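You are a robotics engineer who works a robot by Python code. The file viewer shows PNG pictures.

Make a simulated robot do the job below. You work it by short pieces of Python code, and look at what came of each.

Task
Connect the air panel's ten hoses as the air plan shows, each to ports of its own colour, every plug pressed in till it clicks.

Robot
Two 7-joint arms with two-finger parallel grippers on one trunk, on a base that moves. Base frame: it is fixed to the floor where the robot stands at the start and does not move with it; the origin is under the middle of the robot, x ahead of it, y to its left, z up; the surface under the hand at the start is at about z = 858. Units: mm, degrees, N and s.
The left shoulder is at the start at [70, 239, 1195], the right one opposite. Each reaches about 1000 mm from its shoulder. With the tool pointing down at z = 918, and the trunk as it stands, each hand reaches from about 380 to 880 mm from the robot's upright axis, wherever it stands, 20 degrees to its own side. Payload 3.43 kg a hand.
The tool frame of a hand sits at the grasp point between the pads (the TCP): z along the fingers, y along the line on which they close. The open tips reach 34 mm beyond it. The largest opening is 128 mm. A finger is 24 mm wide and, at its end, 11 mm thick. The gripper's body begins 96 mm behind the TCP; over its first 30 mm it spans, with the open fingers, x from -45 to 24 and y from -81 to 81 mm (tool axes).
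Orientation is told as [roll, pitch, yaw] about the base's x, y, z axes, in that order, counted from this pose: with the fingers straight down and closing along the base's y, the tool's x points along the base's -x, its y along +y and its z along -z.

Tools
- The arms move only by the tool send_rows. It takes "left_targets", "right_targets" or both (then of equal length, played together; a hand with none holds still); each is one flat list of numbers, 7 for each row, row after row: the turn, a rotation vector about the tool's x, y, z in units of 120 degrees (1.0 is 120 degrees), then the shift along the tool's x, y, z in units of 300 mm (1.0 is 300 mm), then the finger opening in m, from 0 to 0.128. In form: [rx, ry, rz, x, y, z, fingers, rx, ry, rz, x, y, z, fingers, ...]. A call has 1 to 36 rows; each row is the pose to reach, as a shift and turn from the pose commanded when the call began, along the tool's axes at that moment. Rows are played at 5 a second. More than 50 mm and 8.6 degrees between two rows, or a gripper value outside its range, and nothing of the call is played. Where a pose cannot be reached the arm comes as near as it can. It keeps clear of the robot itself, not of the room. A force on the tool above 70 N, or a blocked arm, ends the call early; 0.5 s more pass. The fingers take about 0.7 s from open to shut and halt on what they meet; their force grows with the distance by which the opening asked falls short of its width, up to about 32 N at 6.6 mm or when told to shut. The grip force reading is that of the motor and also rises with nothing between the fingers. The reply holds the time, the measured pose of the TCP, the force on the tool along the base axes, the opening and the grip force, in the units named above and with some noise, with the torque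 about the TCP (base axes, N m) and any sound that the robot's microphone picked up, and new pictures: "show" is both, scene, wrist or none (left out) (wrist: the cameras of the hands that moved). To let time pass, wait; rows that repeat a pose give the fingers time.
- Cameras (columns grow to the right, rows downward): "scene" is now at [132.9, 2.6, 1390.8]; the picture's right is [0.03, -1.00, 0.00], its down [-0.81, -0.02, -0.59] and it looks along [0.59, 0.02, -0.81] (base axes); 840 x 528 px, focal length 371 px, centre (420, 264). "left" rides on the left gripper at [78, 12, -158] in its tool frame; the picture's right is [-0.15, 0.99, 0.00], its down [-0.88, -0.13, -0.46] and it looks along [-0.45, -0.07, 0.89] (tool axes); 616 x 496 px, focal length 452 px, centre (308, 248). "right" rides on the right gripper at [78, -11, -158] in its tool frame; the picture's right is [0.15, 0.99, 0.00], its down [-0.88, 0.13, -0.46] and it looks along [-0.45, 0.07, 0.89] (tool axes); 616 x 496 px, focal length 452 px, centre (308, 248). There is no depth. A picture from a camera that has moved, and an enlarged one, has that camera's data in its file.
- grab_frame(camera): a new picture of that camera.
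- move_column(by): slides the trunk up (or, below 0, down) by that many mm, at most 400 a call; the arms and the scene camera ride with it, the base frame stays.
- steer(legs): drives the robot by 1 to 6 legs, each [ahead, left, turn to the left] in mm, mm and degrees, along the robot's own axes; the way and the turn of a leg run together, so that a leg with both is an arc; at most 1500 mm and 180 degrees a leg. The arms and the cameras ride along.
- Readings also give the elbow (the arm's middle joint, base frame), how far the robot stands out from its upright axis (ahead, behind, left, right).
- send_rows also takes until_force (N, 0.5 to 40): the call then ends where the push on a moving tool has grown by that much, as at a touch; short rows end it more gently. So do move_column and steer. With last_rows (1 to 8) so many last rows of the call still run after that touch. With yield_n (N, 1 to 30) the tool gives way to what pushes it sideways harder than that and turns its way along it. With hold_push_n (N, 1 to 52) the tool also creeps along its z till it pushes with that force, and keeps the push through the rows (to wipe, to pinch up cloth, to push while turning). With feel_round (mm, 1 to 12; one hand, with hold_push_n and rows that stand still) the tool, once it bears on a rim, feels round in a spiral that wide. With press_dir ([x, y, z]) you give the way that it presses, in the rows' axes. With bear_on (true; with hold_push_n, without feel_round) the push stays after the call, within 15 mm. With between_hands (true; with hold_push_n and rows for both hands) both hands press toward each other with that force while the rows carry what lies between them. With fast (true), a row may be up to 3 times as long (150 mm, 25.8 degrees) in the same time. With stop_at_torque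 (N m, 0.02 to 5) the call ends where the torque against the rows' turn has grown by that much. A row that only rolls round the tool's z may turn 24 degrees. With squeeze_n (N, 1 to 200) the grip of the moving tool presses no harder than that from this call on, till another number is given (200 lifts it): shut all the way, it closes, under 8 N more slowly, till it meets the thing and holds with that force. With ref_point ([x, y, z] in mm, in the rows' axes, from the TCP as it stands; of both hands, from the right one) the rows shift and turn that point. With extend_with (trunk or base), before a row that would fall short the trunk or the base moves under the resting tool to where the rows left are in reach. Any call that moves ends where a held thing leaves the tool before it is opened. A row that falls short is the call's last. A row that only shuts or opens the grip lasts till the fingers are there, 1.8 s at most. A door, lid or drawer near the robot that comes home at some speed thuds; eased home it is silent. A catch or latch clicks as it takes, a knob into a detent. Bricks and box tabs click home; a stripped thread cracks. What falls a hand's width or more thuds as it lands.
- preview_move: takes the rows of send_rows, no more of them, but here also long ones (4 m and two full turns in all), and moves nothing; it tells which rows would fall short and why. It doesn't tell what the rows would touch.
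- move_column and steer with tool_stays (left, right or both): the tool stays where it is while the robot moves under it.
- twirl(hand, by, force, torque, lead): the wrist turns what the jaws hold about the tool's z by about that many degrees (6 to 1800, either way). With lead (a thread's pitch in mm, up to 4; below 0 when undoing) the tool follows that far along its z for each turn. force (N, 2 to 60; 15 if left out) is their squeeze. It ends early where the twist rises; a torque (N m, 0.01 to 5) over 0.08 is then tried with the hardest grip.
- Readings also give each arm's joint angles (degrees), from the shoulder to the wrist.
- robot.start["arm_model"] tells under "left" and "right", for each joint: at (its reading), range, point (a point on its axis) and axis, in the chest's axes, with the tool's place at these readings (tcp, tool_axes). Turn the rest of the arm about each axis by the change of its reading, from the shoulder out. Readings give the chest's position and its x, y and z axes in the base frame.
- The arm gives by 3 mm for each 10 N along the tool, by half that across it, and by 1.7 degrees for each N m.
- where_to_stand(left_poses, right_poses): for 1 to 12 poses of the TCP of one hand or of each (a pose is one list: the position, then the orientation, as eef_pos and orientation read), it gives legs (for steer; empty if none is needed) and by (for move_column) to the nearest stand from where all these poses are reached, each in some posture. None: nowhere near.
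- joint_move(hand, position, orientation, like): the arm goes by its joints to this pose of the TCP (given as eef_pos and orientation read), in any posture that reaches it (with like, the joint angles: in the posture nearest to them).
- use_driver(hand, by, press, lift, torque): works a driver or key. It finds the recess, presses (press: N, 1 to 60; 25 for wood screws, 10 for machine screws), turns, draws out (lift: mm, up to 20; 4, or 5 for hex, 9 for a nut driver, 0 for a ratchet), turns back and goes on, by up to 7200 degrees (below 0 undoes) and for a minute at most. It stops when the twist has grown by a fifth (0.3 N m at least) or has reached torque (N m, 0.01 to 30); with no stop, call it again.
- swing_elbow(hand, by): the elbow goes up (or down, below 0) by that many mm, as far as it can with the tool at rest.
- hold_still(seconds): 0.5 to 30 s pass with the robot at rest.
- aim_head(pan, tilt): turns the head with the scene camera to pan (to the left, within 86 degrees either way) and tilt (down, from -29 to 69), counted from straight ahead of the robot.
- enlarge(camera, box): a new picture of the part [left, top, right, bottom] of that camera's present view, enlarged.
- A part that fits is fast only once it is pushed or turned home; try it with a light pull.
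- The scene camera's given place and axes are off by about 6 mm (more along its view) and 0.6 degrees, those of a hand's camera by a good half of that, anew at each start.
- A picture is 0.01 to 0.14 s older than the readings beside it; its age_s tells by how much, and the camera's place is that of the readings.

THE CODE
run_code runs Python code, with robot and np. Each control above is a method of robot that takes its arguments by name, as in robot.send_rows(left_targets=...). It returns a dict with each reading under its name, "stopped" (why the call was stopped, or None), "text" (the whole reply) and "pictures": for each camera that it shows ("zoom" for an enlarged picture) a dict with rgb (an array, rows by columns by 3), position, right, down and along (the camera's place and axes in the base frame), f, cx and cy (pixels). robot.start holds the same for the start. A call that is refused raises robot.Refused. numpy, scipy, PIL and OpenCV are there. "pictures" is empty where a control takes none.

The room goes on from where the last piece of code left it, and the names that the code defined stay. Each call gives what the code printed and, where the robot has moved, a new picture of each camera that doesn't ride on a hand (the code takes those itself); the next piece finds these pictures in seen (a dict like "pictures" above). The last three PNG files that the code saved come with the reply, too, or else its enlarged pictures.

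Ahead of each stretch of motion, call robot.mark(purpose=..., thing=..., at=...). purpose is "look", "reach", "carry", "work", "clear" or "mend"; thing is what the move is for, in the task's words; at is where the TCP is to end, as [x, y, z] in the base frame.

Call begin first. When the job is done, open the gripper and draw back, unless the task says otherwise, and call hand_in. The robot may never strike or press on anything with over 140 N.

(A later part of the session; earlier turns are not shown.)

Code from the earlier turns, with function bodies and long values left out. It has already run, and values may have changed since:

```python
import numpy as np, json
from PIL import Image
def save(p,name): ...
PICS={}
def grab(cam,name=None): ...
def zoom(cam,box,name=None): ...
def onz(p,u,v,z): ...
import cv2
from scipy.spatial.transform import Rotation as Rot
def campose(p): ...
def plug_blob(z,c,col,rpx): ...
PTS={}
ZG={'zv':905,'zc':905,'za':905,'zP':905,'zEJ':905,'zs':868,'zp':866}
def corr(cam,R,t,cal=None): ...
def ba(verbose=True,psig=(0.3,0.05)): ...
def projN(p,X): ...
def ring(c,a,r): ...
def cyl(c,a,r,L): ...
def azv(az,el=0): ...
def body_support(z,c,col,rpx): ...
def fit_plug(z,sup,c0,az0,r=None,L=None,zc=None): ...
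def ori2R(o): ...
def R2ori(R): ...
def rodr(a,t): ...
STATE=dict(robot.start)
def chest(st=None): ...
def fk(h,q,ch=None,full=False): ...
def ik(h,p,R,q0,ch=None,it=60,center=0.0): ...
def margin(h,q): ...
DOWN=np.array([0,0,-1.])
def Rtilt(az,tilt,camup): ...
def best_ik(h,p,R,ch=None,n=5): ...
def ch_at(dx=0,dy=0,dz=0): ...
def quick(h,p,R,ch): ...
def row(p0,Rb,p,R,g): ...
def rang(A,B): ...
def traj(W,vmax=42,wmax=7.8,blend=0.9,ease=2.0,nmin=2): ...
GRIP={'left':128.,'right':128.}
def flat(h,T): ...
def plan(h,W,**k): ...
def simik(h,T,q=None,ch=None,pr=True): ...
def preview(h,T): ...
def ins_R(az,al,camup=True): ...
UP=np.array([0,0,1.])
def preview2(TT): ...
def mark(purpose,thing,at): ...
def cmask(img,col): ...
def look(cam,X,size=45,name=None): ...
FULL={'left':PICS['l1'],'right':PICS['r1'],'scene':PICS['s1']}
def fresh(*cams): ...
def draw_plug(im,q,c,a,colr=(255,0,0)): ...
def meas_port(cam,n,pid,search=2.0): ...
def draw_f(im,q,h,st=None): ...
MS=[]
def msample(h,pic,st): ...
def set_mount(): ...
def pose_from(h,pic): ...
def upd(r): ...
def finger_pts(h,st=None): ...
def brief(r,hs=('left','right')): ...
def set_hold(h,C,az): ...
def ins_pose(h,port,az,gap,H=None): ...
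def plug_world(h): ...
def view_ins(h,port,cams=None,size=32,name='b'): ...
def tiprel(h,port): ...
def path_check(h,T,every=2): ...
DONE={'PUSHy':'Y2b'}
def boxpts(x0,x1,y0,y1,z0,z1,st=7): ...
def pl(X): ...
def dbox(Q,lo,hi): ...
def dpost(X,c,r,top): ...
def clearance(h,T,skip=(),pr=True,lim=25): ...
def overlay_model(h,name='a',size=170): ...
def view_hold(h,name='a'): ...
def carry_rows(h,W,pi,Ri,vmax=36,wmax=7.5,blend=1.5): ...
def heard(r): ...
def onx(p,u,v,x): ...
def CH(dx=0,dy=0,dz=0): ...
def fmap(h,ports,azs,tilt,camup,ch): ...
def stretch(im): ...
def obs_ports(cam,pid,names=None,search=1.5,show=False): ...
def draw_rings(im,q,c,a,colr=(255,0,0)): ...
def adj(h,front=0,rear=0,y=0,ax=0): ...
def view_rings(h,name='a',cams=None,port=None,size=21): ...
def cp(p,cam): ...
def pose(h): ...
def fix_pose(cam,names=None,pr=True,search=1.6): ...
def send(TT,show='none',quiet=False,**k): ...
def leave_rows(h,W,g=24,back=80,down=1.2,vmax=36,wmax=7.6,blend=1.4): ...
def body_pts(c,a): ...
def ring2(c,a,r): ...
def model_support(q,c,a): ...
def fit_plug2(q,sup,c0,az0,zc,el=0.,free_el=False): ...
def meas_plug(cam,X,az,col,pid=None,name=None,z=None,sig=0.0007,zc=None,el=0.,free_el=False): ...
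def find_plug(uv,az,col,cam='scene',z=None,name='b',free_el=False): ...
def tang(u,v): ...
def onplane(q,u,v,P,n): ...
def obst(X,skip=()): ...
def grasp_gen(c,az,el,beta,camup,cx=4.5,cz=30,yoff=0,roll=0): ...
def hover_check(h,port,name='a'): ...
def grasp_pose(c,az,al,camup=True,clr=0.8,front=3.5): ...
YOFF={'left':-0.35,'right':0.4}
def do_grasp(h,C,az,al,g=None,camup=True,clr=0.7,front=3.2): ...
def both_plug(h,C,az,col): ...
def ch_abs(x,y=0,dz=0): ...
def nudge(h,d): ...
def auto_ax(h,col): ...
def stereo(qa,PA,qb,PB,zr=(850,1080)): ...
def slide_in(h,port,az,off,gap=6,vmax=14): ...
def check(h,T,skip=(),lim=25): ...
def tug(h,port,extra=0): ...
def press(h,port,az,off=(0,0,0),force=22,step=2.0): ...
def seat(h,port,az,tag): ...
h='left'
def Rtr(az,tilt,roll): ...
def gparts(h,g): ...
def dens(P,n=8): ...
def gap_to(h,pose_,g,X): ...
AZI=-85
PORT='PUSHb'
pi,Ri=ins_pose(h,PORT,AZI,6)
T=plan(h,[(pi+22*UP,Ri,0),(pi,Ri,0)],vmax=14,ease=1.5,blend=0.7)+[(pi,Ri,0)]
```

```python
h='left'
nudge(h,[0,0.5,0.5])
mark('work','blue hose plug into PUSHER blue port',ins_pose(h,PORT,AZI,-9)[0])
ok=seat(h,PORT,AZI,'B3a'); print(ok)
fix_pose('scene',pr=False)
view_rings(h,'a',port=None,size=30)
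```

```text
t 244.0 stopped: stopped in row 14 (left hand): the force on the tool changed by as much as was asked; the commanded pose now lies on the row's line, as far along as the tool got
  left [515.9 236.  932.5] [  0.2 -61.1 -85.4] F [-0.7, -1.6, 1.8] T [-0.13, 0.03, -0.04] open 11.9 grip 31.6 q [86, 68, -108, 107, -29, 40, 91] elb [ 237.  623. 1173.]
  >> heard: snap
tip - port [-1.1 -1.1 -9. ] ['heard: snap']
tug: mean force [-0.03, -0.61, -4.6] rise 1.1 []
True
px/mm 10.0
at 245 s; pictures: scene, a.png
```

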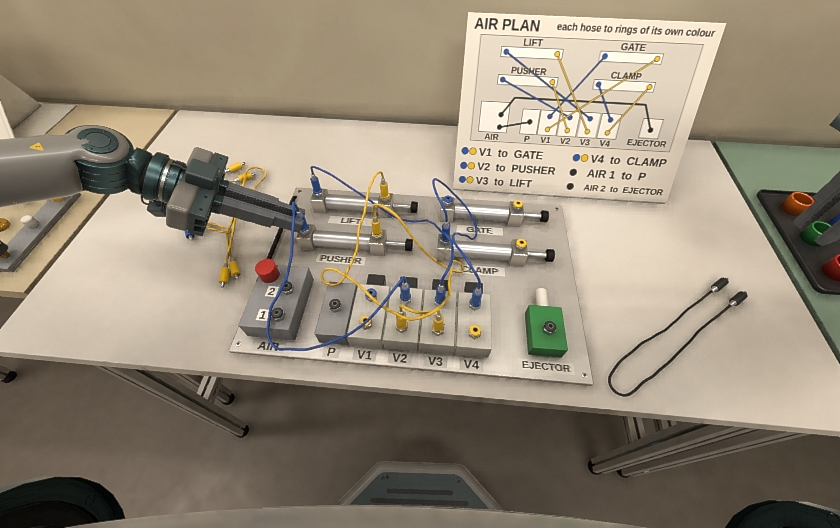

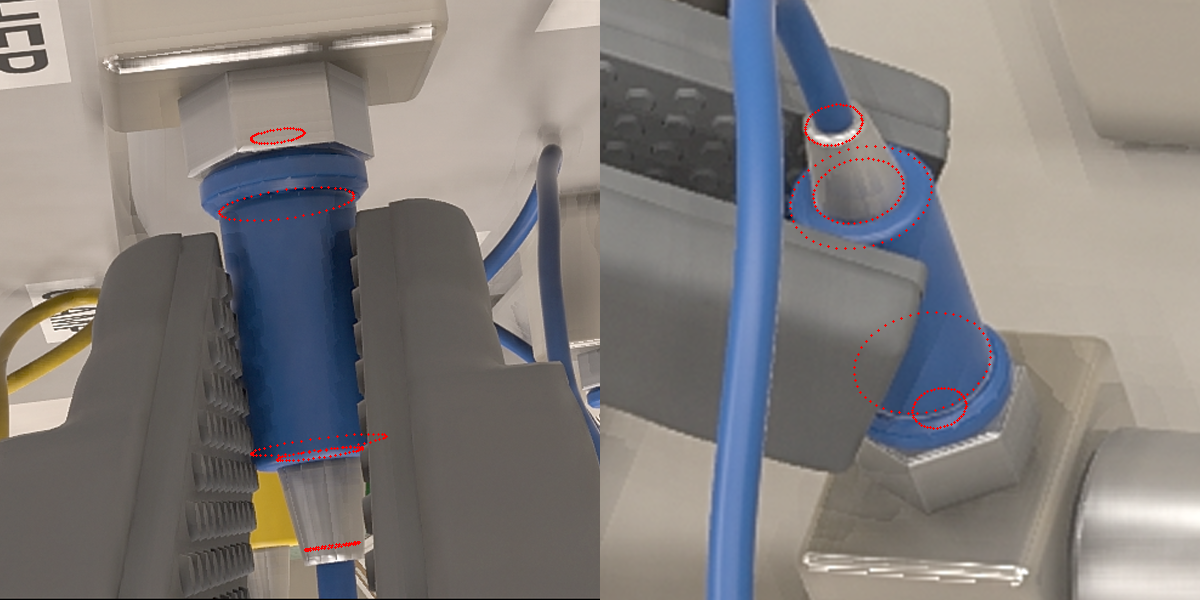

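```python
print(list(PICS.keys()))
z=zoom('scene',[130,130,340,310],'a')
for k in PICS:
    p=PICS[k]; print(k,np.round(p['position']),p['rgb'].shape,round(p['f']))
print(STATE)
```

```text
0.0044, 0.0002, 1.0]]\nhead pan, tilt: [1.7, 53.7]', 'time': 244.9, 'left_eef_pos': [516.2, 234.9, 933.6], 'left_orientation': [0.1, -59.9, -85.3], 'left_force': [0.3, -1.2, -6.5], 'left_wrist_torque': [0.13, 0.02, -0.01], 'left_opening': 12.2, 'left_grip_force': 32.0, 'left_joint angles': [87.5, 67.7, -109.3, 107.9, -31.0, 40.1, 93.7], 'left_elbow': [240.7, 622.8, 1174.5], 'right_eef_pos': [436.7, -500.3, 1045.4], 'right_orientation': [0.2, 10.2, 109.7], 'right_force': [-0.1, -0.6, 0.2], 'right_wrist_torque': [0.02, -0.01, 0.01], 'right_opening': 20.9, 'right_grip_force': 0.2, 'right_joint angles': [110.0, 80.3, -97.9, 121.3, -90.7, 101.9, 110.0], 'right_elbow': [146.8, -658.8, 1222.6], 'trunk travel left (down, up)': [-674.0, 266.0], 'robot x, y, heading': [-20.9, 1.1, 0.2], 'stands out': [596.0, 299.0, 703.0, 731.0], 'chest position': [-16.5, -0.7, 1193.1], 'chest axes': [[1.0, 0.0001, -0.0035], [-0.0001, 1.0, 0.0001], [0.0035, -0.0001, 1.0]], 'head pan, tilt': [1.7, 53.7], 'pictures': {'scene': {'position': array([ 132.9,    2.6, 1390.8]), 'right': array([ 0., -1.,  0.]), 'down': array([-0.8, -0. , -0.6]), 'along': array([ 0.6,  0. , -0.8]), 'f': 371.0, 'cx': 420.0, 'cy': 264.0, 'age_s': 0.044, 'rgb': array([[[163, 146, 118],
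        [164, 147, 119],
        [164, 147, 119],
        ...,
        [159, 143, 116],
        [161, 144, 118],
        [160, 143, 117]],

       [[163, 147, 119],
        [163, 146, 118],
        [163, 146, 118],
        ...,
        [159, 143, 116],
        [161, 144, 117],
        [159, 143, 116]],

       [[162, 146, 118],
        [164, 146, 118],
        [163, 145, 118],
        ...,
        [160, 143, 116],
        [161, 144, 117],
        [159, 144, 116]],

       ...,

       [[ 14,  11,  10],
        [ 13,  10,   8],
        [ 14,  12,   9],
        ...,
        [ 28,  34,  31],
        [ 25,  31,  28],
        [ 22,  28,  25]],

       [[ 13,  10,   9],
        [ 13,  11,   9],
        [ 14,  11,   9],
        ...,
        [ 27,  34,  31],
        [ 26,  32,  29],
        [ 27,  33,  30]],

       [[ 12,   9,   8],
        [ 14,  12,  10],
        [ 14,  11,  10],
        ...,
        [ 25,  32,  29],
        [ 26,  32,  29],
        [ 26,  31,  29]]], shape=(528, 840, 3), dtype=uint8)}, 'right': {'position': array([ 409.8, -202.6, 1287.8]), 'right': array([-0.1,  1. ,  0. ]), 'down': array([0.9, 0.1, 0.5]), 'along': array([ 0.4,  0.1, -0.9]), 'f': 451.6, 'cx': 308.0, 'cy': 248.0, 'age_s': 0.021, 'rgb': array([[[110, 101,  94],
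        [113, 105,  98],
        [102,  96,  90],
        ...,
        [154, 145, 132],
        [153, 144, 131],
        [153, 144, 131]],

       [[ 97,  89,  82],
        [ 81,  74,  68],
        [ 68,  63,  58],
        ...,
        [154, 145, 132],
        [154, 146, 131],
        [153, 145, 130]],

       [[ 60,  53,  49],
        [ 53,  47,  43],
        [ 54,  50,  46],
        ...,
        [157, 148, 134],
        [156, 148, 133],
        [156, 148, 132]],

       ...,

       [[ 78,  72,  65],
        [ 79,  72,  65],
        [ 78,  71,  65],
        ...,
        [ 47,  53,  53],
        [ 48,  54,  53],
        [ 47,  52,  51]],

       [[ 79,  72,  66],
        [ 79,  72,  65],
        [ 78,  72,  65],
        ...,
        [ 45,  52,  50],
        [ 46,  52,  50],
        [ 46,  52,  49]],

       [[ 79,  71,  65],
        [ 80,  73,  67],
        [ 78,  73,  66],
        ...,
        [ 45,  51,  48],
        [ 45,  51,  47],
        [ 44,  50,  46]]], shape=(496, 616, 3), dtype=uint8)}, 'left': {'position': array([ 580.5,  305.2, 1333.2]), 'right': array([ 0.1,  1. , -0. ]), 'down': array([ 0.9, -0.1,  0.5]), 'along': array([ 0.5, -0.1, -0.9]), 'f': 451.6, 'cx': 308.0, 'cy': 248.0, 'age_s': 0.041, 'rgb': array([[[231, 214, 198],
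        [229, 211, 196],
        [228, 209, 194],
        ...,
        [245, 224, 203],
        [247, 226, 204],
        [247, 225, 203]],

       [[226, 209, 195],
        [227, 209, 195],
        [224, 205, 191],
        ...,
        [245, 224, 204],
        [246, 225, 204],
        [246, 225, 204]],

       [[230, 212, 198],
        [226, 207, 194],
        [225, 206, 192],
        ...,
        [246, 224, 204],
        [246, 225, 205],
        [246, 225, 204]],

       ...,

       [[ 47,  52,  50],
        [ 46,  50,  48],
        [ 45,  50,  48],
        ...,
        [ 61,  54,  48],
        [ 61,  54,  48],
        [ 60,  55,  47]],

       [[ 45,  50,  48],
        [ 44,  49,  47],
        [ 43,  47,  45],
        ...,
        [ 62,  54,  48],
        [ 61,  54,  47],
        [ 60,  55,  47]],

       [[ 43,  48,  47],
        [ 42,  47,  44],
        [ 42,  48,  44],
        ...,
        [ 61,  53,  47],
        [ 62,  55,  48],
        [ 60,  54,  46]]], shape=(496, 616, 3), dtype=uint8)}}, 'arm_model': {'left': {'at': [102.82, 39.47, -76.56, 81.66, -82.9, 112.5, -135.17], 'range': [[-66.0, 170.0], [-23.0, 147.0], [-147.0, 147.0], [2.0, 144.0], [-164.0, 164.0], [-115.0, 115.0], [-172.0, 172.0]], 'point': [[64.8, 163.1, 0.7], [64.8, 239.2, 0.7], [161.4, 320.9, 23.2], [404.9, 487.0, 87.5], [496.9, 441.0, 133.1], [646.3, 292.0, 221.9], [646.7, 292.0, 166.9]], 'axis': [[0.0, -1.0, -0.0002], [-0.2262, -0.0002, 0.9741], [-0.752, -0.6356, -0.1747], [0.3639, -0.1793, -0.914], [-0.6529, 0.6508, -0.3876], [0.7042, 0.71, 0.0059], [-0.0079, -0.0005, 1.0]], 'slides': [False, False, False, False, False, False, False], 'tcp': [648.2, 292.1, -14.1], 'tool_axes': [[-1.0, -0.0011, -0.0079], [-0.0011, 1.0, 0.0005], [0.0079, 0.0005, -1.0]]}, 'right': {'at': [91.15, 39.21, -60.95, 119.64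, -73.58, 115.07, -95.69], 'range': [[-66.0, 170.0], [-23.0, 147.0], [-147.0, 147.0], [2.0, 144.0], [-164.0, 164.0], [-115.0, 115.0], [-172.0, 172.0]], 'point': [[64.8, -163.5, 0.6], [64.8, -239.7, 0.6], [164.3, -320.9, 3.0], [414.3, -488.4, 25.0], [454.3, -398.3, 79.3], [474.1, -192.0, 176.4], [474.6, -192.0, 121.4]], 'axis': [[0.0, -1.0, -0.0002], [0.0245, 0.0002, -0.9997], [0.7746, -0.6322, 0.0189], [-0.3283, -0.3764, 0.8663], [0.0867, 0.9013, 0.4245], [-0.995, 0.0993, -0.0077], [0.0077, 0.0, -1.0]], 'slides': [False, False, False, False, False, False, False], 'tcp': [476.0, -192.0, -59.5], 'tool_axes': [[-1.0, 0.0001, -0.0077], [0.0001, 1.0, 0.0], [0.0077, 0.0, -1.0]]}}, "left joints allow a turn about the tool's z of": [290.0, -100.0], "right joints allow a turn about the tool's z of": [60.0, -280.0], 'stopped in row 7 (right hand)': "the force on the tool changed by as much as was asked; the commanded pose now lies on the row's line, as far along as the tool got", 'left_mean force': [-0.03, -0.61, -4.6], 'right_mean force': [-0.36, -0.29, -0.17], 'heard': 'snap', 'stopped in row 13 (right hand)': "the force on the tool changed by as much as was asked; the commanded pose now lies on the row's line, as far along as the tool got", 'stopped in row 12 (right hand)': "the force on the tool changed by as much as was asked; the commanded pose now lies on the row's line, as far along as the tool got", 'stopped in row 11 (left hand)': "the force on the tool changed by as much as was asked; the commanded pose now lies on the row's line, as far along as the tool got", 'stopped in row 12 (left hand)': "the force on the tool changed by as much as was asked; the commanded pose now lies on the row's line, as far along as the tool got", 'stopped in row 8 (left hand)': "the force on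 the tool changed by as much as was asked; the commanded pose now lies on the row's line, as far along as the tool got", 'stopped in row 13 (left hand)': "the force on the tool changed by as much as was asked; the commanded pose now lies on the row's line, as far along as the tool got", 'stopped in row 14 (right hand)': "the force on the tool changed by as much as was asked; the commanded pose now lies on the row's line, as far along as the tool got", 'stopped in row 14 (left hand)': "the force on the tool changed by as much as was asked; the commanded pose now lies on the row's line, as far along as the tool got"}
at 245 s; pictures: a.png
```

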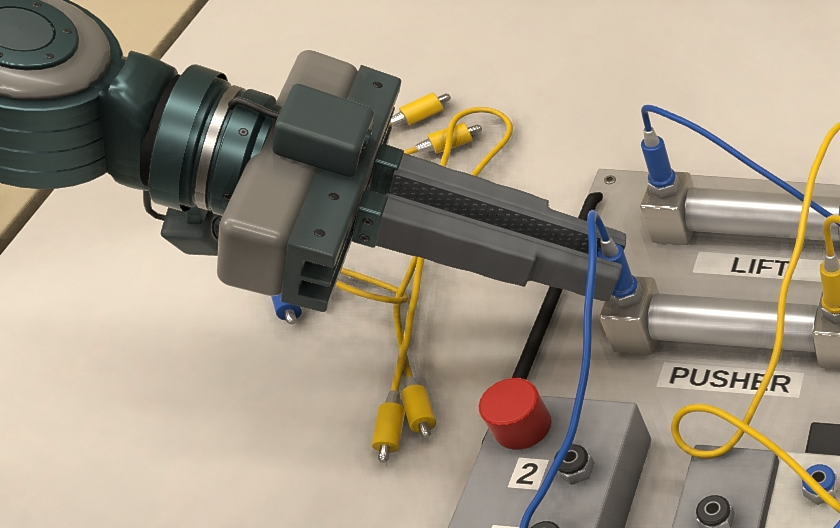

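```python
for k in PICS:
    p=PICS[k]; print(k,np.round(p['position']),p['rgb'].shape,round(p['f']))
print(ZG, YOFF, GRIP)
```

```text
s0 [ 133.    3. 1391.] (528, 840, 3) 371
l0 [ 580.  305. 1333.] (496, 616, 3) 452
r0 [ 410. -203. 1288.] (496, 616, 3) 452
z4 [ 133.    3. 1391.] (528, 840, 3) 852
a [ 111.    2. 1389.] (528, 840, 3) 1088
b [ 110.    2. 1390.] (528, 840, 3) 371
c [ 464. -541. 1213.] (496, 616, 3) 452
r1 [ 660.  181. 1090.] (496, 616, 3) 452
l1 [ 644.  540. 1208.] (496, 616, 3) 452
s1 [ 133.    6. 1390.] (528, 840, 3) 371
{'zv': np.float64(901.4533724154724), 'zc': np.float64(903.477856331209), 'za': np.float64(906.6797487226679), 'zP': np.float64(901.5807986838125), 'zEJ': np.float64(897.447327156235), 'zs': np.float64(858.2946104081668), 'zp': np.float64(856.0983552069256)} {'left': -0.35, 'right': 0.4} {'left': 0, 'right': np.float64(21.5)}
at 245 s; pictures: none, as the robot has not moved
```

```python
h='left'
p,R=pose(h)
pg,Rg,_,_=grasp_pose(np.array([720,407,856.1]),-47,50)
print(pg)
for sg in (1,-1):
    W=[(np.array([530,330,1020.]),Rtr(-80,52,sg*150),25),(np.array([600,410,1050.]),Rtr(-62,48,sg*70),25),(pg+[-25,25,150],Rtr(-47,46,0),25)]
    T=leave_rows(h,W,g=25,back=55)
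    print(sg,len(T)); simik(h,T); clearance(h,T,skip=('PUSHb',))
```

```text
[706.5 421.5 881.2]
1 33
n 33 err 104.9 worst 1 [122, 73, -134, 99, -29, 49, 171] end [99, 69, -102, 84, 124, -49, 136]
  clear: [(14.0, 'fing', 'PUSHblk', 0), (18.6, 'fing', 'PUSHcyl', 0)]
-1 27
n 27 err 0.0 worst 37 [85, 67, -107, 107, -32, 41, 94] end [81, 69, -77, 84, -67, 56, -39]
  clear: [(14.0, 'fing', 'PUSHblk', 0), (18.6, 'fing', 'PUSHcyl', 0)]
at 245 s; pictures: none, as the robot has not moved
```

```python
sg=-1
W=[(np.array([530,330,1020.]),Rtr(-80,52,sg*150),25),(np.array([600,410,1050.]),Rtr(-62,48,sg*70),25),(pg+[-25,25,150],Rtr(-47,46,0),25)]
T=leave_rows(h,W,g=25,back=55)
print(preview(h,T))
mark('clear','blue hose plug at PUSHER blue port',T[5][0])
r=send({h:T[:5]},quiet=True) if False else None
mark('reach','yellow hose plug',T[-1][0])
r=send({h:T})
fresh('scene'); save(FULL['left'],'a.png'); PICS['l2']=FULL['left']
z=zoom('scene',[110,130,340,310],'b')
```

```text
every row is in reach
t 250.9 stopped: None
  left [ 680.   448.4 1029.7] [  0.5  46.6 133.5] F [0.3, -0.2, 0.0] T [-0.03, 0.03, 0.0] open 25.2 grip 0.1 q [88, 70, -87, 85, -62, 52, -42] elb [ 225.  630. 1193.]
at 251 s; pictures: scene, a.png, b.png
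```

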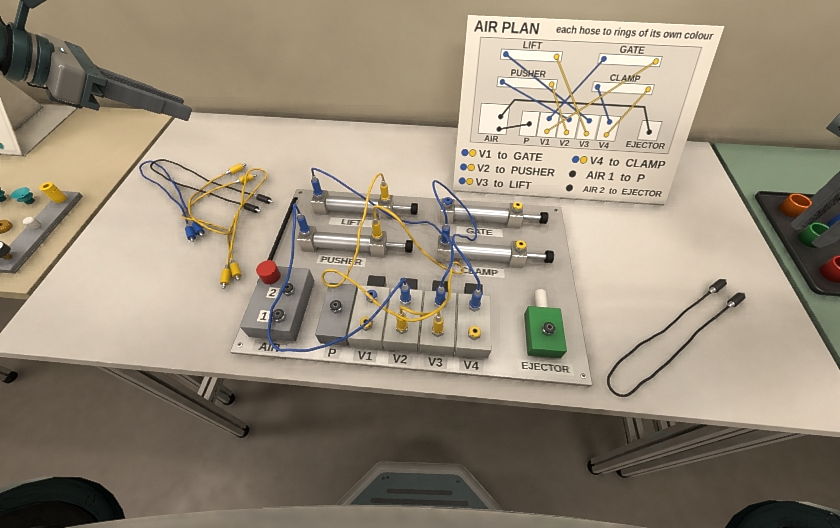

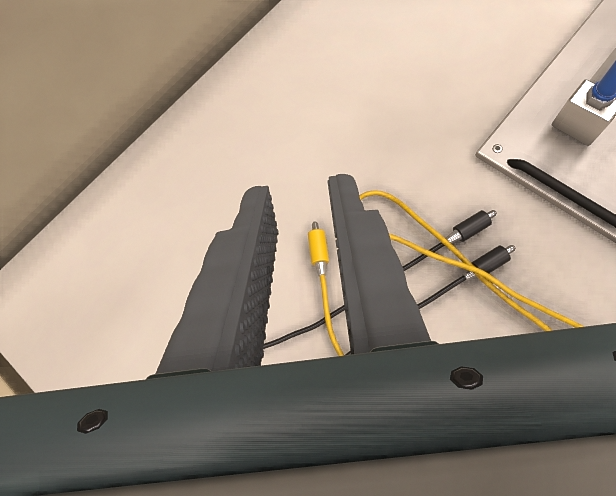

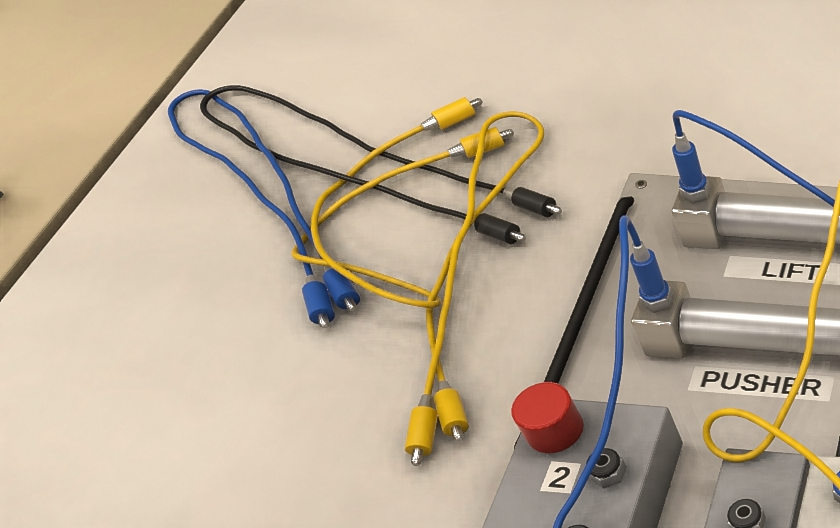

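```python
z=zoom('scene',[165,165,270,231],'a')
z=zoom('scene',[170,190,270,253],'b')
z=zoom('scene',[125,145,225,208],'c')
```

```text
at 251 s; pictures: a.png, b.png, c.png
```

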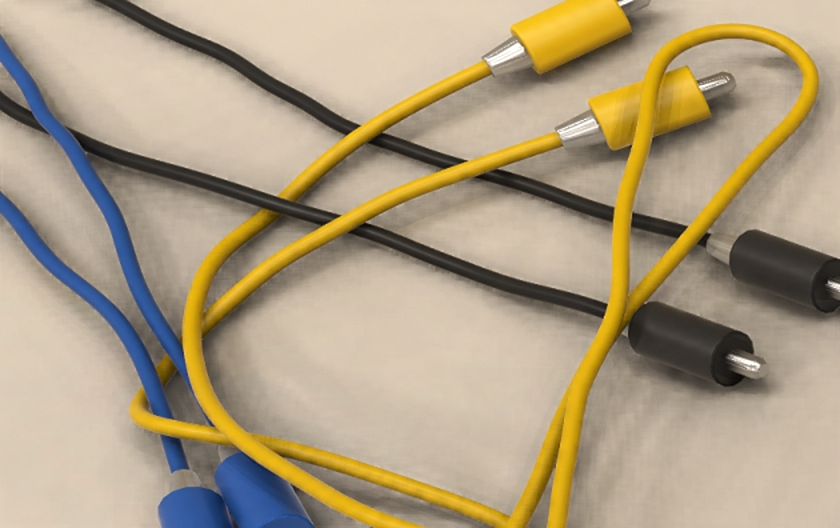

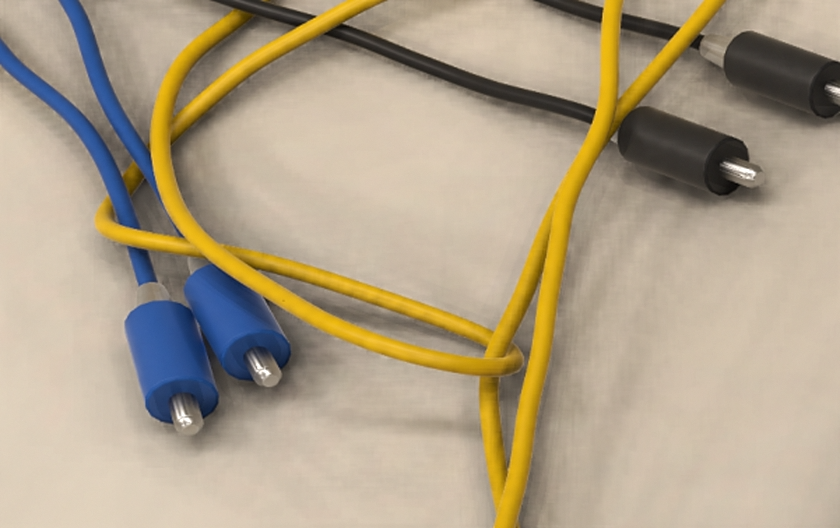

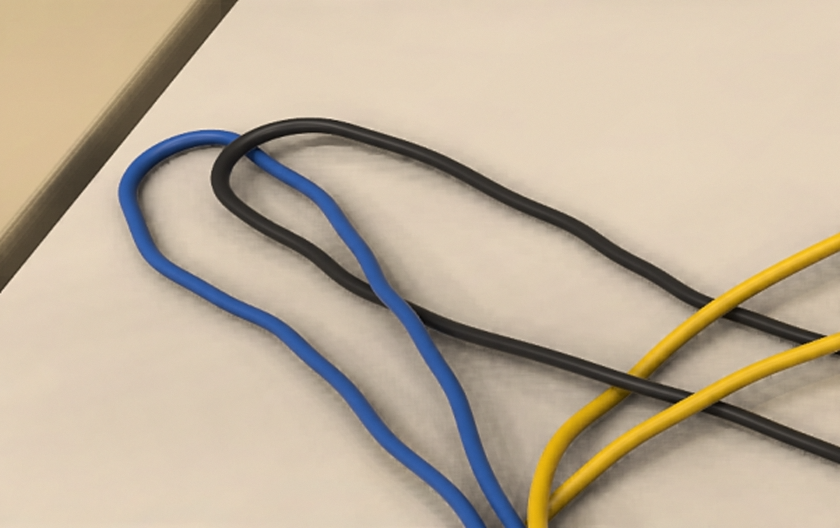

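```python
fix_pose('scene')
z=zoom('scene',[185,245,280,305],'a'); q=cp(z,'scene')
# rectified top view of the heap
def topview(cam,x0,x1,y0,y1,zz,s=3,name='c',pics=None):
    xs=np.arange(x1,x0,-1/s); ys=np.arange(y1,y0,-1/s); X=np.stack(list(np.meshgrid(xs,ys,indexing='ij'))+[np.full((len(xs),len(ys)),zz)],-1)
    C=np.array([(x0+x1)/2,(y0+y1)/2,zz]); zp=look(cam,C,max(x1-x0,y1-y0)*0.55) if pics is None else pics; qq=cp(zp,cam); U=projN(qq,X.reshape(-1,3)).reshape(X.shape[0],X.shape[1],2).astype(np.float32)
    im=cv2.remap(zp['rgb'],U[...,0]-.5,U[...,1]-.5,cv2.INTER_LINEAR); st=10 if s>=5 else 50
    for x in np.arange(np.ceil(x0/st)*st,x1,st): 
        v=int((x1-x)*s); cv2.line(im,(0,v),(8,v),(255,0,0),1); cv2.putText(im,'%d'%x,(10,v+4),0,0.4,(255,0,0),1)
    for y in np.arange(np.ceil(y0/st)*st,y1,st): 
        u=int((y1-y)*s); cv2.line(im,(u,0),(u,8),(255,0,0),1); cv2.putText(im,'%d'%y,(u-12,20),0,0.4,(255,0,0),1)
    Image.fromarray(im).save(name+'.png'); return im
topview('scene',390,500,280,390,856.1,s=7,name='b')
topview('scene',380,800,250,650,853,s=2,name='c');
```

```text
fix scene [-0.1 -0.1 -0.1] [0.01, -0.0, 0.0] 14 res 3.5
at 251 s; pictures: a.png, b.png, c.png
```

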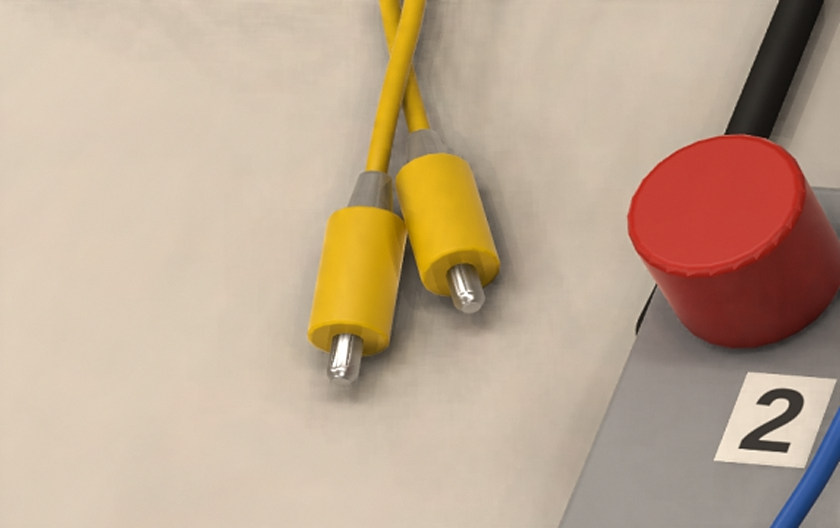

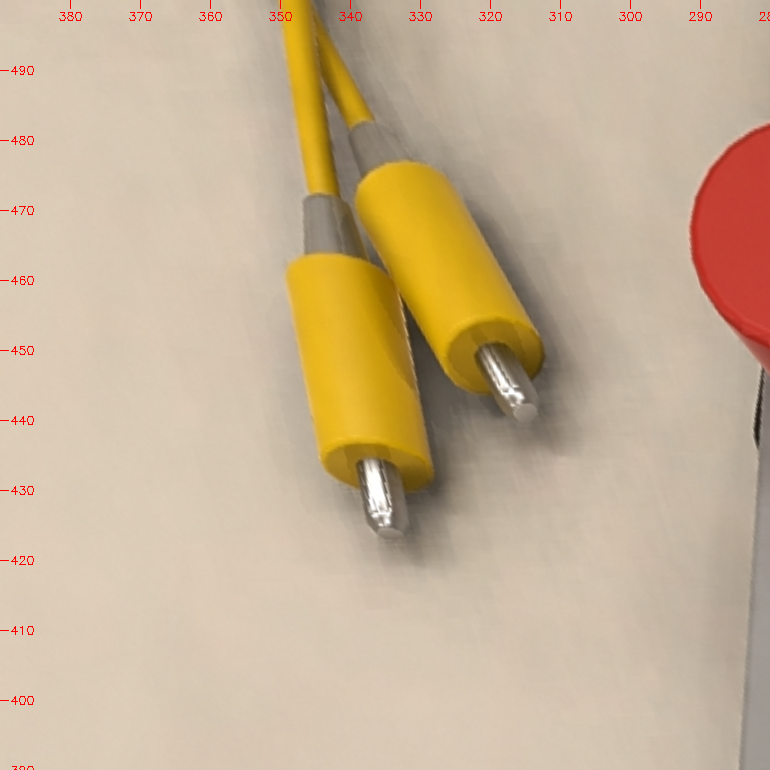

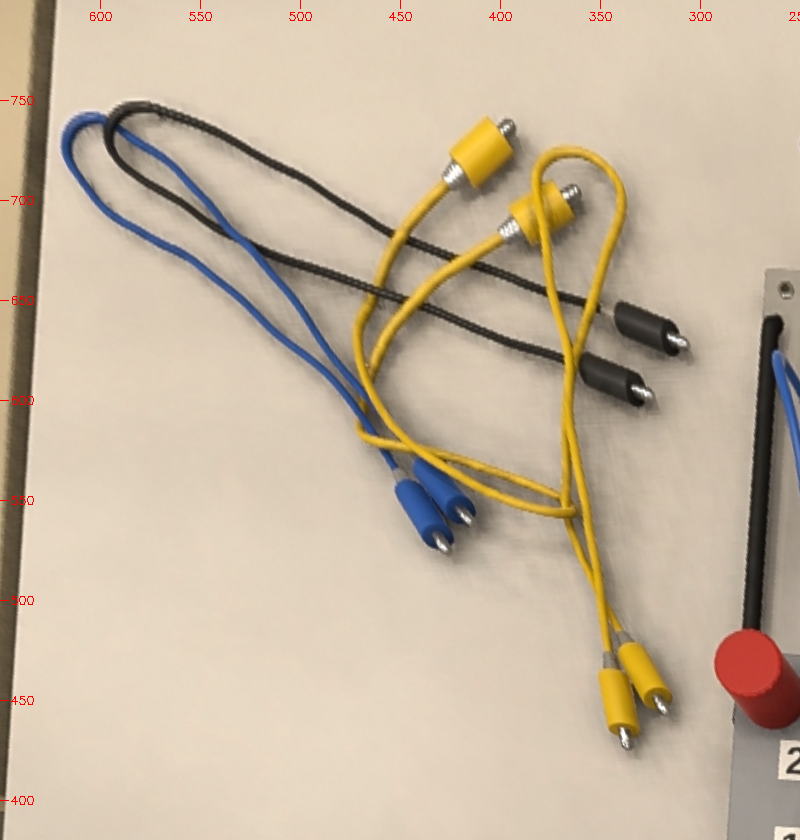

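```python
X=np.array([690,350,858.])
za=look('left',X,50,'a'); zb=look('scene',X,50,'b')
qa=cp(za,'left'); qb=cp(zb,'scene')
```

```text
at 251 s; pictures: a.png, b.png
```

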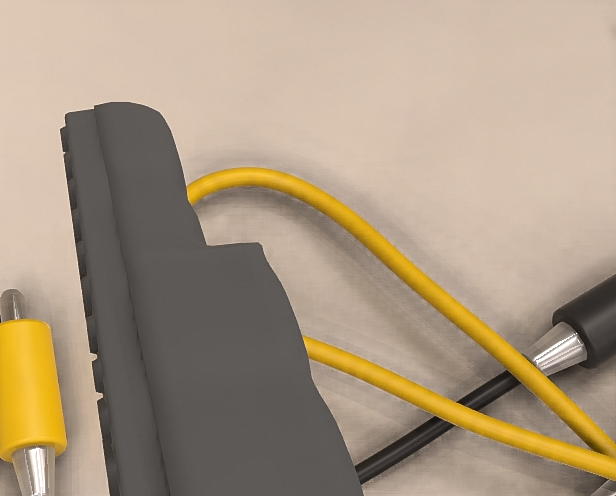

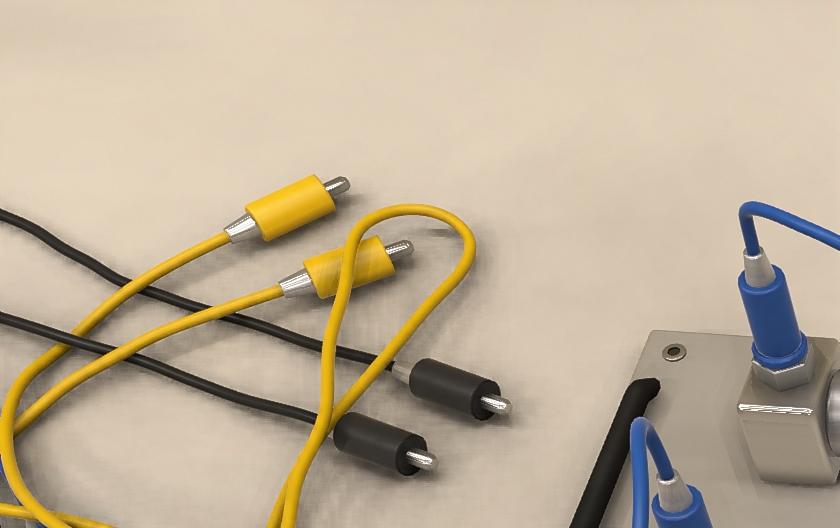

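```python
PA=[(192,194),(220,181),(250,177),(290,185),(330,204),(370,236),(410,273),(450,308),(490,341),(530,376),(570,412)]
PB=[(352,240),(362,222),(385,212),(415,208),(445,216),(464,232),(471,250),(465,268),(445,290),(420,315),(395,346),(370,377),(340,412)]
H4=stereo(qa,PA,qb,PB,zr=(848,900))
print('U leg')
HU=stereo(qa,[(310,349),(360,369),(410,392),(460,416),(520,440),(580,460)],qb,[(352,240),(346,275),(337,310),(329,345),(328,380),(325,415),(312,450),(298,480)],zr=(848,900))
for nm,uv in [('Y3b tip',(408,247)),('Y3b c',(350,267)),('Y3a c',(291,207)),('K1a ferr',(397,368)),('K1a c',(455,390)),('K1b c',(380,443))]:
    print(nm,onz(qb,*uv,856.1))
```

```text
(192, 194) [716.6 353.2 857.9] miss px 0.2
(220, 181) [713.2 348.1 859.2] miss px 0.2
(250, 177) [709.6 342.4 855.7] miss px 0.2
(290, 185) [697.1 348.8 877.3] miss px 0.5
(330, 204) [692.9 337.9 854.6] miss px 0.4
(370, 236) [682.1 340.  856.2] miss px 0.5
(410, 273) [667.  356.6 889.2] miss px 0.5
(450, 308) [660.4 345.4 858.8] miss px 0.4
(490, 341) [650.4 347.2 859.4] miss px 0.8
(530, 376) [640.4 349.4 860.2] miss px 0.2
(570, 412) [630.4 351.6 860.7] miss px 1.0
U leg
(310, 349) [677.  370.6 865.6] miss px 0.6
(360, 369) [666.9 368.8 866. ] miss px 0.3
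(410, 392) [656.7 367.5 866.5] miss px 0.6
(460, 416) [646.5 366.  865.8] miss px 0.7
(520, 440) [635.  363.6 865.7] miss px 0.4
(580, 460) [624.1 360.5 865.3] miss px 0.4
Y3b tip [701.3 359.8 856.1]
Y3b c [690.5 376.9 856.1]
Y3a c [720.7 407.1 856.1]
K1a ferr [642.  346.4 856.1]
K1a c [632.4 324.3 856.1]
K1b c [607.7 342.  856.1]
at 251 s; pictures: none, as the robot has not moved
```

```python
h='left'
def Rlean(azx,azl,tilt):
    """tool x towards azx when upright; then lean z towards azimuth azl by tilt"""
    R=Rtilt(azx,0,True); ax=np.cross(DOWN,azv(azl)); return Rot.from_rotvec(ax*np.radians(tilt)).as_matrix()@R
G=np.array([684,340,851.])
Rg=Rtilt(-10,12,True); pg=G-Rg@np.array([-12,0,34])+azv(-10)*(-9)
print(pg)
for azx in (62,-118):
    W=[(pg+UP*35,Rg,14),(pg,Rg,14),(pg+[55,0,40],Rtilt(-10,20,True),0),(pg+[115,-5,110],Rtilt(-10,30,True),0),(np.array([770,310,1180.]),Rtilt(-10,40,True),0),
       (np.array([680,230,1370.]),Rlean(-10+(azx+10)*0.4,-15,55),0),(np.array([600,-80,1380.]),Rlean(-10+(azx+10)*0.85,-28,60),0),(np.array([600,-390,1340.]),Rlean(azx,-35,60),0),(np.array([600,-390,1200.]),Rlean(azx,-35,55),0),
       (np.array([520,-350,1020.]),Rlean(azx,-32,40),0),(np.array([390,-285,905.]),Rlean(azx,-30,10),0)]
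    q=None; p0,R0=pose(h); prev=(p0,R0,25)
    print('azx',azx)
    for w in W:
        T=traj([prev,w]); q,e,m=simik(h,T,q=q); prev=w
```

```text
[679.7 340.8 886.8]
azx 62
n 9 err 0.0 worst 44 [92, 49, -101, 89, -95, 71, 32] end [92, 49, -101, 89, -95, 71, 32]
n 3 err 0.0 worst 45 [91, 49, -101, 89, -95, 70, 32] end [89, 48, -101, 88, -97, 68, 32]
n 4 err 0.0 worst 47 [89, 48, -100, 87, -97, 68, 32] end [90, 46, -97, 83, -99, 65, 29]
n 5 err 0.0 worst 50 [90, 46, -97, 82, -99, 65, 29] end [92, 44, -93, 77, -101, 61, 27]
n 7 err 0.0 worst 46 [104, 47, -88, 87, -102, 69, 33] end [104, 47, -88, 87, -102, 69, 33]
n 8 err 0.0 worst 40 [117, 47, -79, 101, -102, 75, 77] end [117, 47, -79, 101, -102, 75, 77]
n 10 err 0.0 worst 28 [116, 17, -73, 104, -113, 79, 144] end [116, 17, -73, 104, -113, 79, 144]
n 10 err 0.0 worst 2 [118, -21, -82, 62, -115, 64, 157] end [118, -21, -82, 62, -115, 64, 157]
n 6 err 0.0 worst 2 [101, -21, -78, 70, -131, 71, 159] end [100, -21, -79, 71, -131, 71, 159]
n 7 err 0.0 worst 2 [99, -21, -78, 72, -132, 72, 159] end [81, -20, -81, 85, -137, 87, 163]
n 7 err 0.0 worst 3 [76, -20, -88, 90, -113, 95, 169] end [76, -20, -88, 90, -113, 95, 169]
azx -118
n 9 err 0.0 worst 44 [92, 49, -101, 89, -95, 71, 32] end [92, 49, -101, 89, -95, 71, 32]
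n 3 err 0.0 worst 45 [91, 49, -101, 89, -95, 70, 32] end [89, 48, -101, 88, -97, 68, 32]
n 4 err 0.0 worst 47 [89, 48, -100, 87, -97, 68, 32] end [90, 46, -97, 83, -99, 65, 29]
n 5 err 0.0 worst 50 [90, 46, -97, 82, -99, 65, 29] end [92, 44, -93, 77, -101, 61, 27]
n 7 err 0.0 worst 46 [104, 47, -88, 87, -102, 69, 33] end [104, 47, -88, 87, -102, 69, 33]
n 8 err 0.0 worst 42 [120, 47, -83, 101, -101, 73, 5] end [120, 47, -83, 101, -101, 73, 5]
n 10 err 0.0 worst 37 [122, 31, -83, 107, -107, 71, 1] end [124, 19, -84, 104, -108, 70, -6]
n 10 err 0.0 worst 2 [124, -21, -90, 62, -107, 58, -20] end [124, -21, -90, 62, -107, 58, -20]
n 6 err 0.0 worst 2 [113, -21, -94, 71, -117, 59, -12] end [113, -21, -94, 71, -117, 59, -12]
n 7 err 0.0 worst 3 [113, -20, -95, 72, -116, 59, -11] end [100, -20, -99, 85, -120, 69, -3]
n 7 err 0.0 worst 3 [88, -20, -98, 90, -102, 81, -6] end [88, -20, -98, 90, -102, 81, -6]
at 251 s; pictures: none, as the robot has not moved
```

```python
azx=-118
W=[(pg+UP*35,Rg,14),(pg,Rg,14),(pg+[55,0,40],Rtilt(-10,20,True),0),(pg+[115,-5,110],Rtilt(-10,30,True),0),(np.array([770,310,1180.]),Rtilt(-10,40,True),0),
       (np.array([680,230,1370.]),Rlean(-10+(azx+10)*0.4,-15,55),0),(np.array([600,-80,1380.]),Rlean(-10+(azx+10)*0.85,-28,60),0),(np.array([600,-390,1340.]),Rlean(azx,-35,60),0),(np.array([600,-390,1200.]),Rlean(azx,-35,55),0),
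       (np.array([520,-350,1020.]),Rlean(azx,-32,40),0),(np.array([390,-285,905.]),Rlean(azx,-30,10),0)]
print(preview(h,W))
```

```text
every row is in reach
at 251 s; pictures: scene
```

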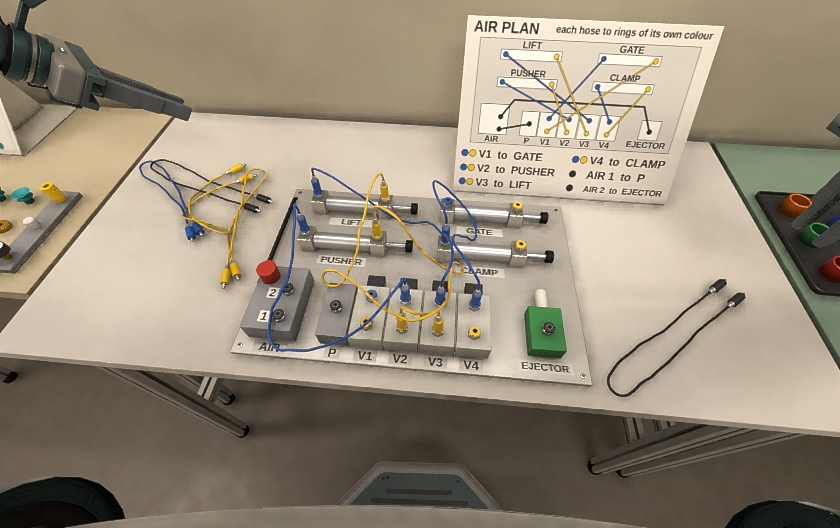

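```python
T=plan(h,[(pg+[0,15,95],Rtilt(-20,22,True),16),(pg+UP*32,Rg,14)],vmax=32,blend=1.2)
print(check(h,T))
mark('reach','yellow hose',pg)
r=send({h:T}); fresh('scene'); fix_pose('scene',pr=False)
X=np.array([684,342,858.])
za=look('left',X,45,'a'); zb=look('scene',X,60,'b'); qa=cp(za,'left'); qb=cp(zb,'scene')
```

```text
n 9 err 0.0 worst 45 [92, 49, -101, 89, -95, 70, 32] end [92, 49, -101, 89, -95, 70, 32]
  clear: []
   every row is in reach
True
t 253.3 stopped: None
  left [680.3 341.  919.6] [-11.2  37.7  29.2] F [-0.6, -0.6, -0.7] T [0.01, 0.02, 0.0] open 14.1 grip 0.2 q [97, 48, -107, 90, -92, 68, 32] elb [ 356.  538. 1221.]
at 253 s; pictures: scene, a.png, b.png
```

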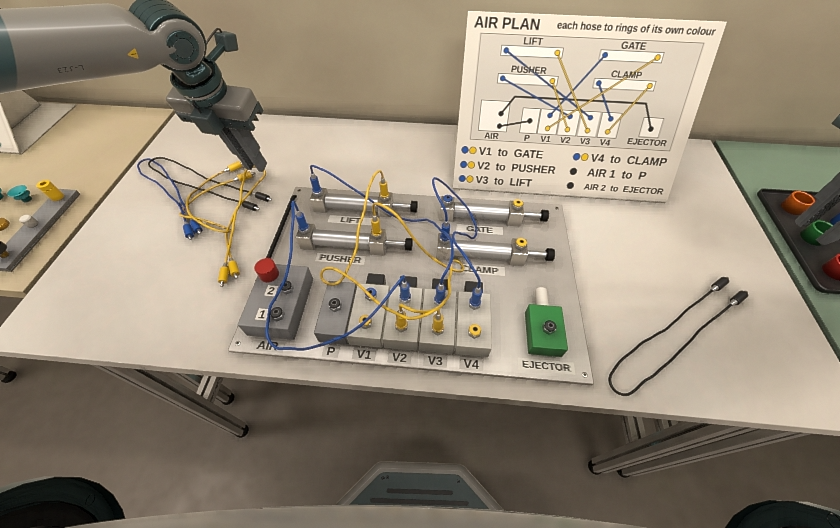

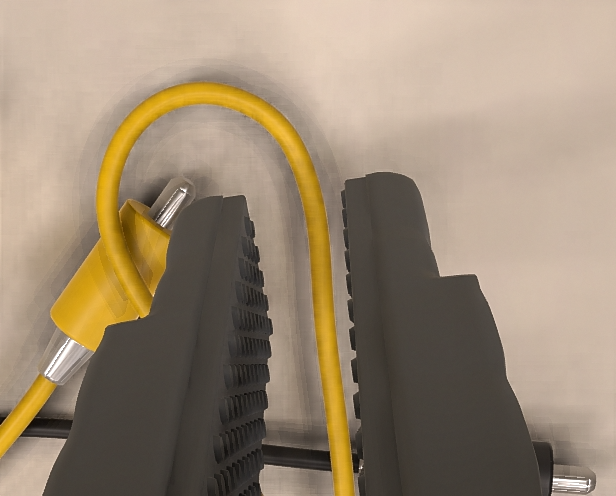

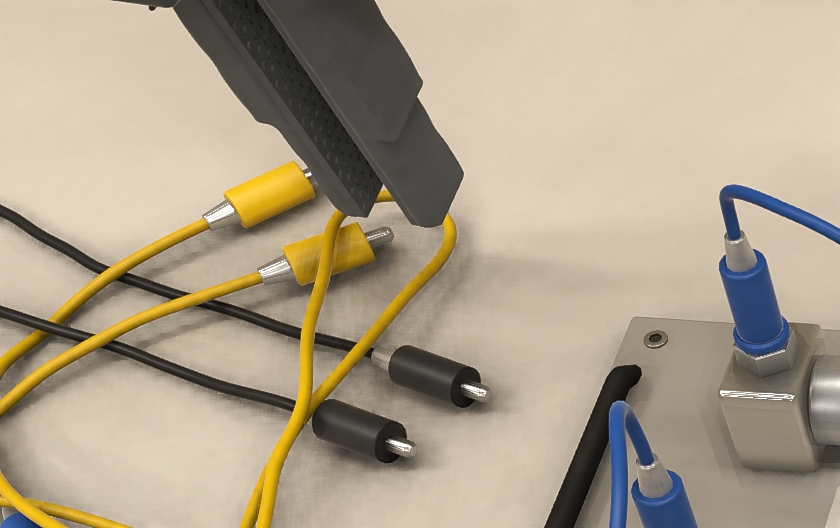

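```python
import types,dis,builtins
def gnames(co):
    s={i.argval for i in dis.get_instructions(co) if i.opname in('LOAD_GLOBAL','STORE_GLOBAL')}
    for c in co.co_consts:
        if isinstance(c,types.CodeType): s|=gnames(c)
    return s
use={}
for n,f in list(globals().items()):
    if isinstance(f,types.FunctionType) and f.__globals__ is globals():
        for g_ in gnames(f.__code__):
            v=globals().get(g_)
            if not hasattr(builtins,g_) and not callable(v) and not isinstance(v,types.ModuleType): use.setdefault(g_,[]).append(n)
print({k:(v if len(v)<4 else len(v)) for k,v in use.items()})
print(STATE['left_orientation'])
```

```text
{'PICS': ['grab', 'zoom'], 'robot': 6, 'DIM': ['zat', 'ba', 'look'], 'OBS': ['addobs', 'ba', 'obs_ports'], 'POSES': ['addobs', 'ba'], 'CAL': ['corr', 'ba'], 'ZG': ['ba', 'grasp_pose', 'find_plug'], 'GROUP': ['ba', 'obs_ports'], 'PRIOR': ['ba'], 'PTS': 11, 'FIX': 4, 'TH': ['ring'], 'DIRS': ['body_support', 'fit_plug', 'model_support'], 'R0': ['ori2R', 'R2ori'], 'STATE': 5, 'ARM': 4, 'DOWN': ['Rtilt', 'ins_pose', 'Rlean'], 'PC': 5, 'FULL': 6, 'PRED': 4, 'GRIP': ['plan', 'send', 'do_grasp'], 'PR': 6, 'LOG': ['send'], 'PO': ['pl'], 'PEX': ['pl'], 'PEY': ['pl', 'tang'], 'TIP': ['draw_plug', 'ins_pose', 'tiprel'], 'PL': 7, 'MS': ['msample', 'set_mount'], 'MOUNT': 4, 'HOLD': 5, 'UP': 9, 'PORT_UV': ['obst', 'obs_ports', 'fix_pose'], 'KNOB': ['obst'], 'TABLE': ['obst'], 'DONE': 4, 'YOFF': ['do_grasp'], 'RINGS': ['draw_rings'], 'ZA_OK': ['fix_pose'], 'TH2': ['ring2'], 'zq': ['tang']}
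[-0.2, 11.9, 170.0]
at 253 s; pictures: none, as the robot has not moved
```

```python
R0=np.diag([-1.,1,-1]); print(R2ori(pose(h)[1]), type(MS), {k:len(v) for k,v in MS.items()} if isinstance(MS,dict) else len(MS))
if isinstance(MS,dict): MS['left'].pop()
PA=[(290,140),(308,180),(318,230),(321,280),(326,340),(335,400),(342,470)]
PB=[(425,203),(445,220),(450,240),(440,260),(420,280),(395,308),(370,339),(345,368),(320,398)]
H4=stereo(qa,PA,qb,PB,zr=(848,900))
print((H4-pg)@Rg)
t_=np.array([onz(qa,185,185,856.1),onz(qa,160,222,856.1)]); print('Y3b tip',t_,(t_-pg)@Rg)
```

```text
[ -0.2  11.9 169.9] <class 'list'> 74
(290, 140) [703.7 338.8 860.6] miss px 0.5
(308, 180) [697.  337.3 870. ] miss px 0.2
(318, 230) [686.4 339.6 855.3] miss px 0.6
(321, 280) [677.7 341.9 856.8] miss px 0.6
(326, 340) [666.8 344.5 857.7] miss px 0.4
(335, 400) [655.7 346.4 859.1] miss px 0.4
(342, 470) [642.4 349.4 859.7] miss px 0.2
[[ 18.   -2.3  30.6]
 [ 13.7   0.4  20. ]
 [  0.1  -0.   32.2]
 [ -8.4  -0.7  28.8]
 [-19.1  -1.4  25.7]
 [-29.9  -1.4  21.9]
 [-43.   -2.   18.5]]
Y3b tip [[701.8 359.8 856.1]
 [696.9 366.5 856.1]] [[ 11.6 -22.6  33.8]
 [  5.8 -28.3  32.6]]
at 253 s; pictures: none, as the robot has not moved
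```

```python
MS.pop()
Rg=Rtilt(-11,5,True); G=np.array([681,341.0,850.2]); pg=G-Rg@np.array([-12,0,34])+azv(-11)*(-12)
print(pg)
T=plan(h,[(pg+10*UP,Rg,13),(pg,Rg,13)],vmax=16,ease=1.5,blend=0.4)+[(pg,Rg,13),(pg,Rg,0),(pg,Rg,0)]
mark('reach','yellow hose',pg)
r=send({h:T})
za=look('left',G+[0,0,6],45,'a')
```

```text
[678.  341.6 885.1]
t 255.6 stopped: None
  left [677.9 341.4 884.6] [  0.    5.  168.9] F [0.2, 0.8, 0.9] T [0.01, -0.03, -0.02] open 2.7 grip 32.2 q [94, 45, -108, 83, -88, 71, 27] elb [ 375.  519. 1204.]
at 256 s; pictures: scene, a.png
```

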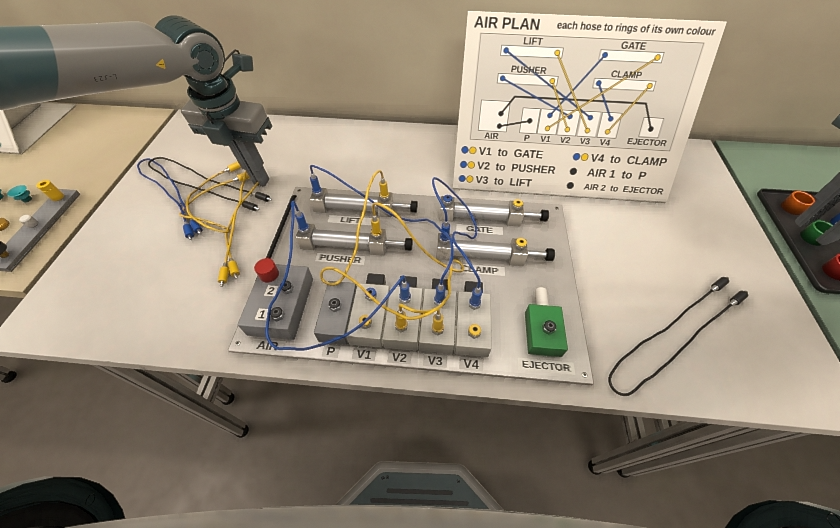

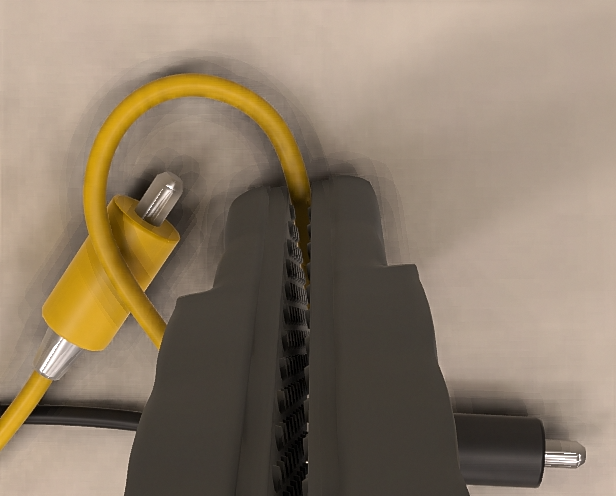

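```python
W=[(pg+[12,-2,24],Rtilt(-11,8,True),0),(pg+[62,-6,48],Rtilt(-11,18,True),0),(pg+[118,-12,120],Rtilt(-11,30,True),0)]
T=plan(h,W,vmax=18,blend=1.2); print(check(h,T))
mark('carry','yellow hose',T[-1][0])
r=send({h:T}); fresh('scene'); z=zoom('scene',[130,90,350,300],'a')
```

```text
n 12 err 0.0 worst 40 [94, 44, -107, 82, -88, 71, 26] end [96, 43, -97, 77, -97, 60, 26]
  clear: [(4.4, 'fing', 'table', 0)]
   every row is in reach
True
t 258.6 stopped: None
  left [ 797.   329.4 1006.6] [  0.1  29.9 168.9] F [-0.3, 0.5, -0.2] T [-0.01, -0.01, -0.02] open 2.7 grip 31.9 q [98, 44, -102, 78, -96, 58, 26] elb [ 375.  512. 1236.]
at 259 s; pictures: scene, a.png
```

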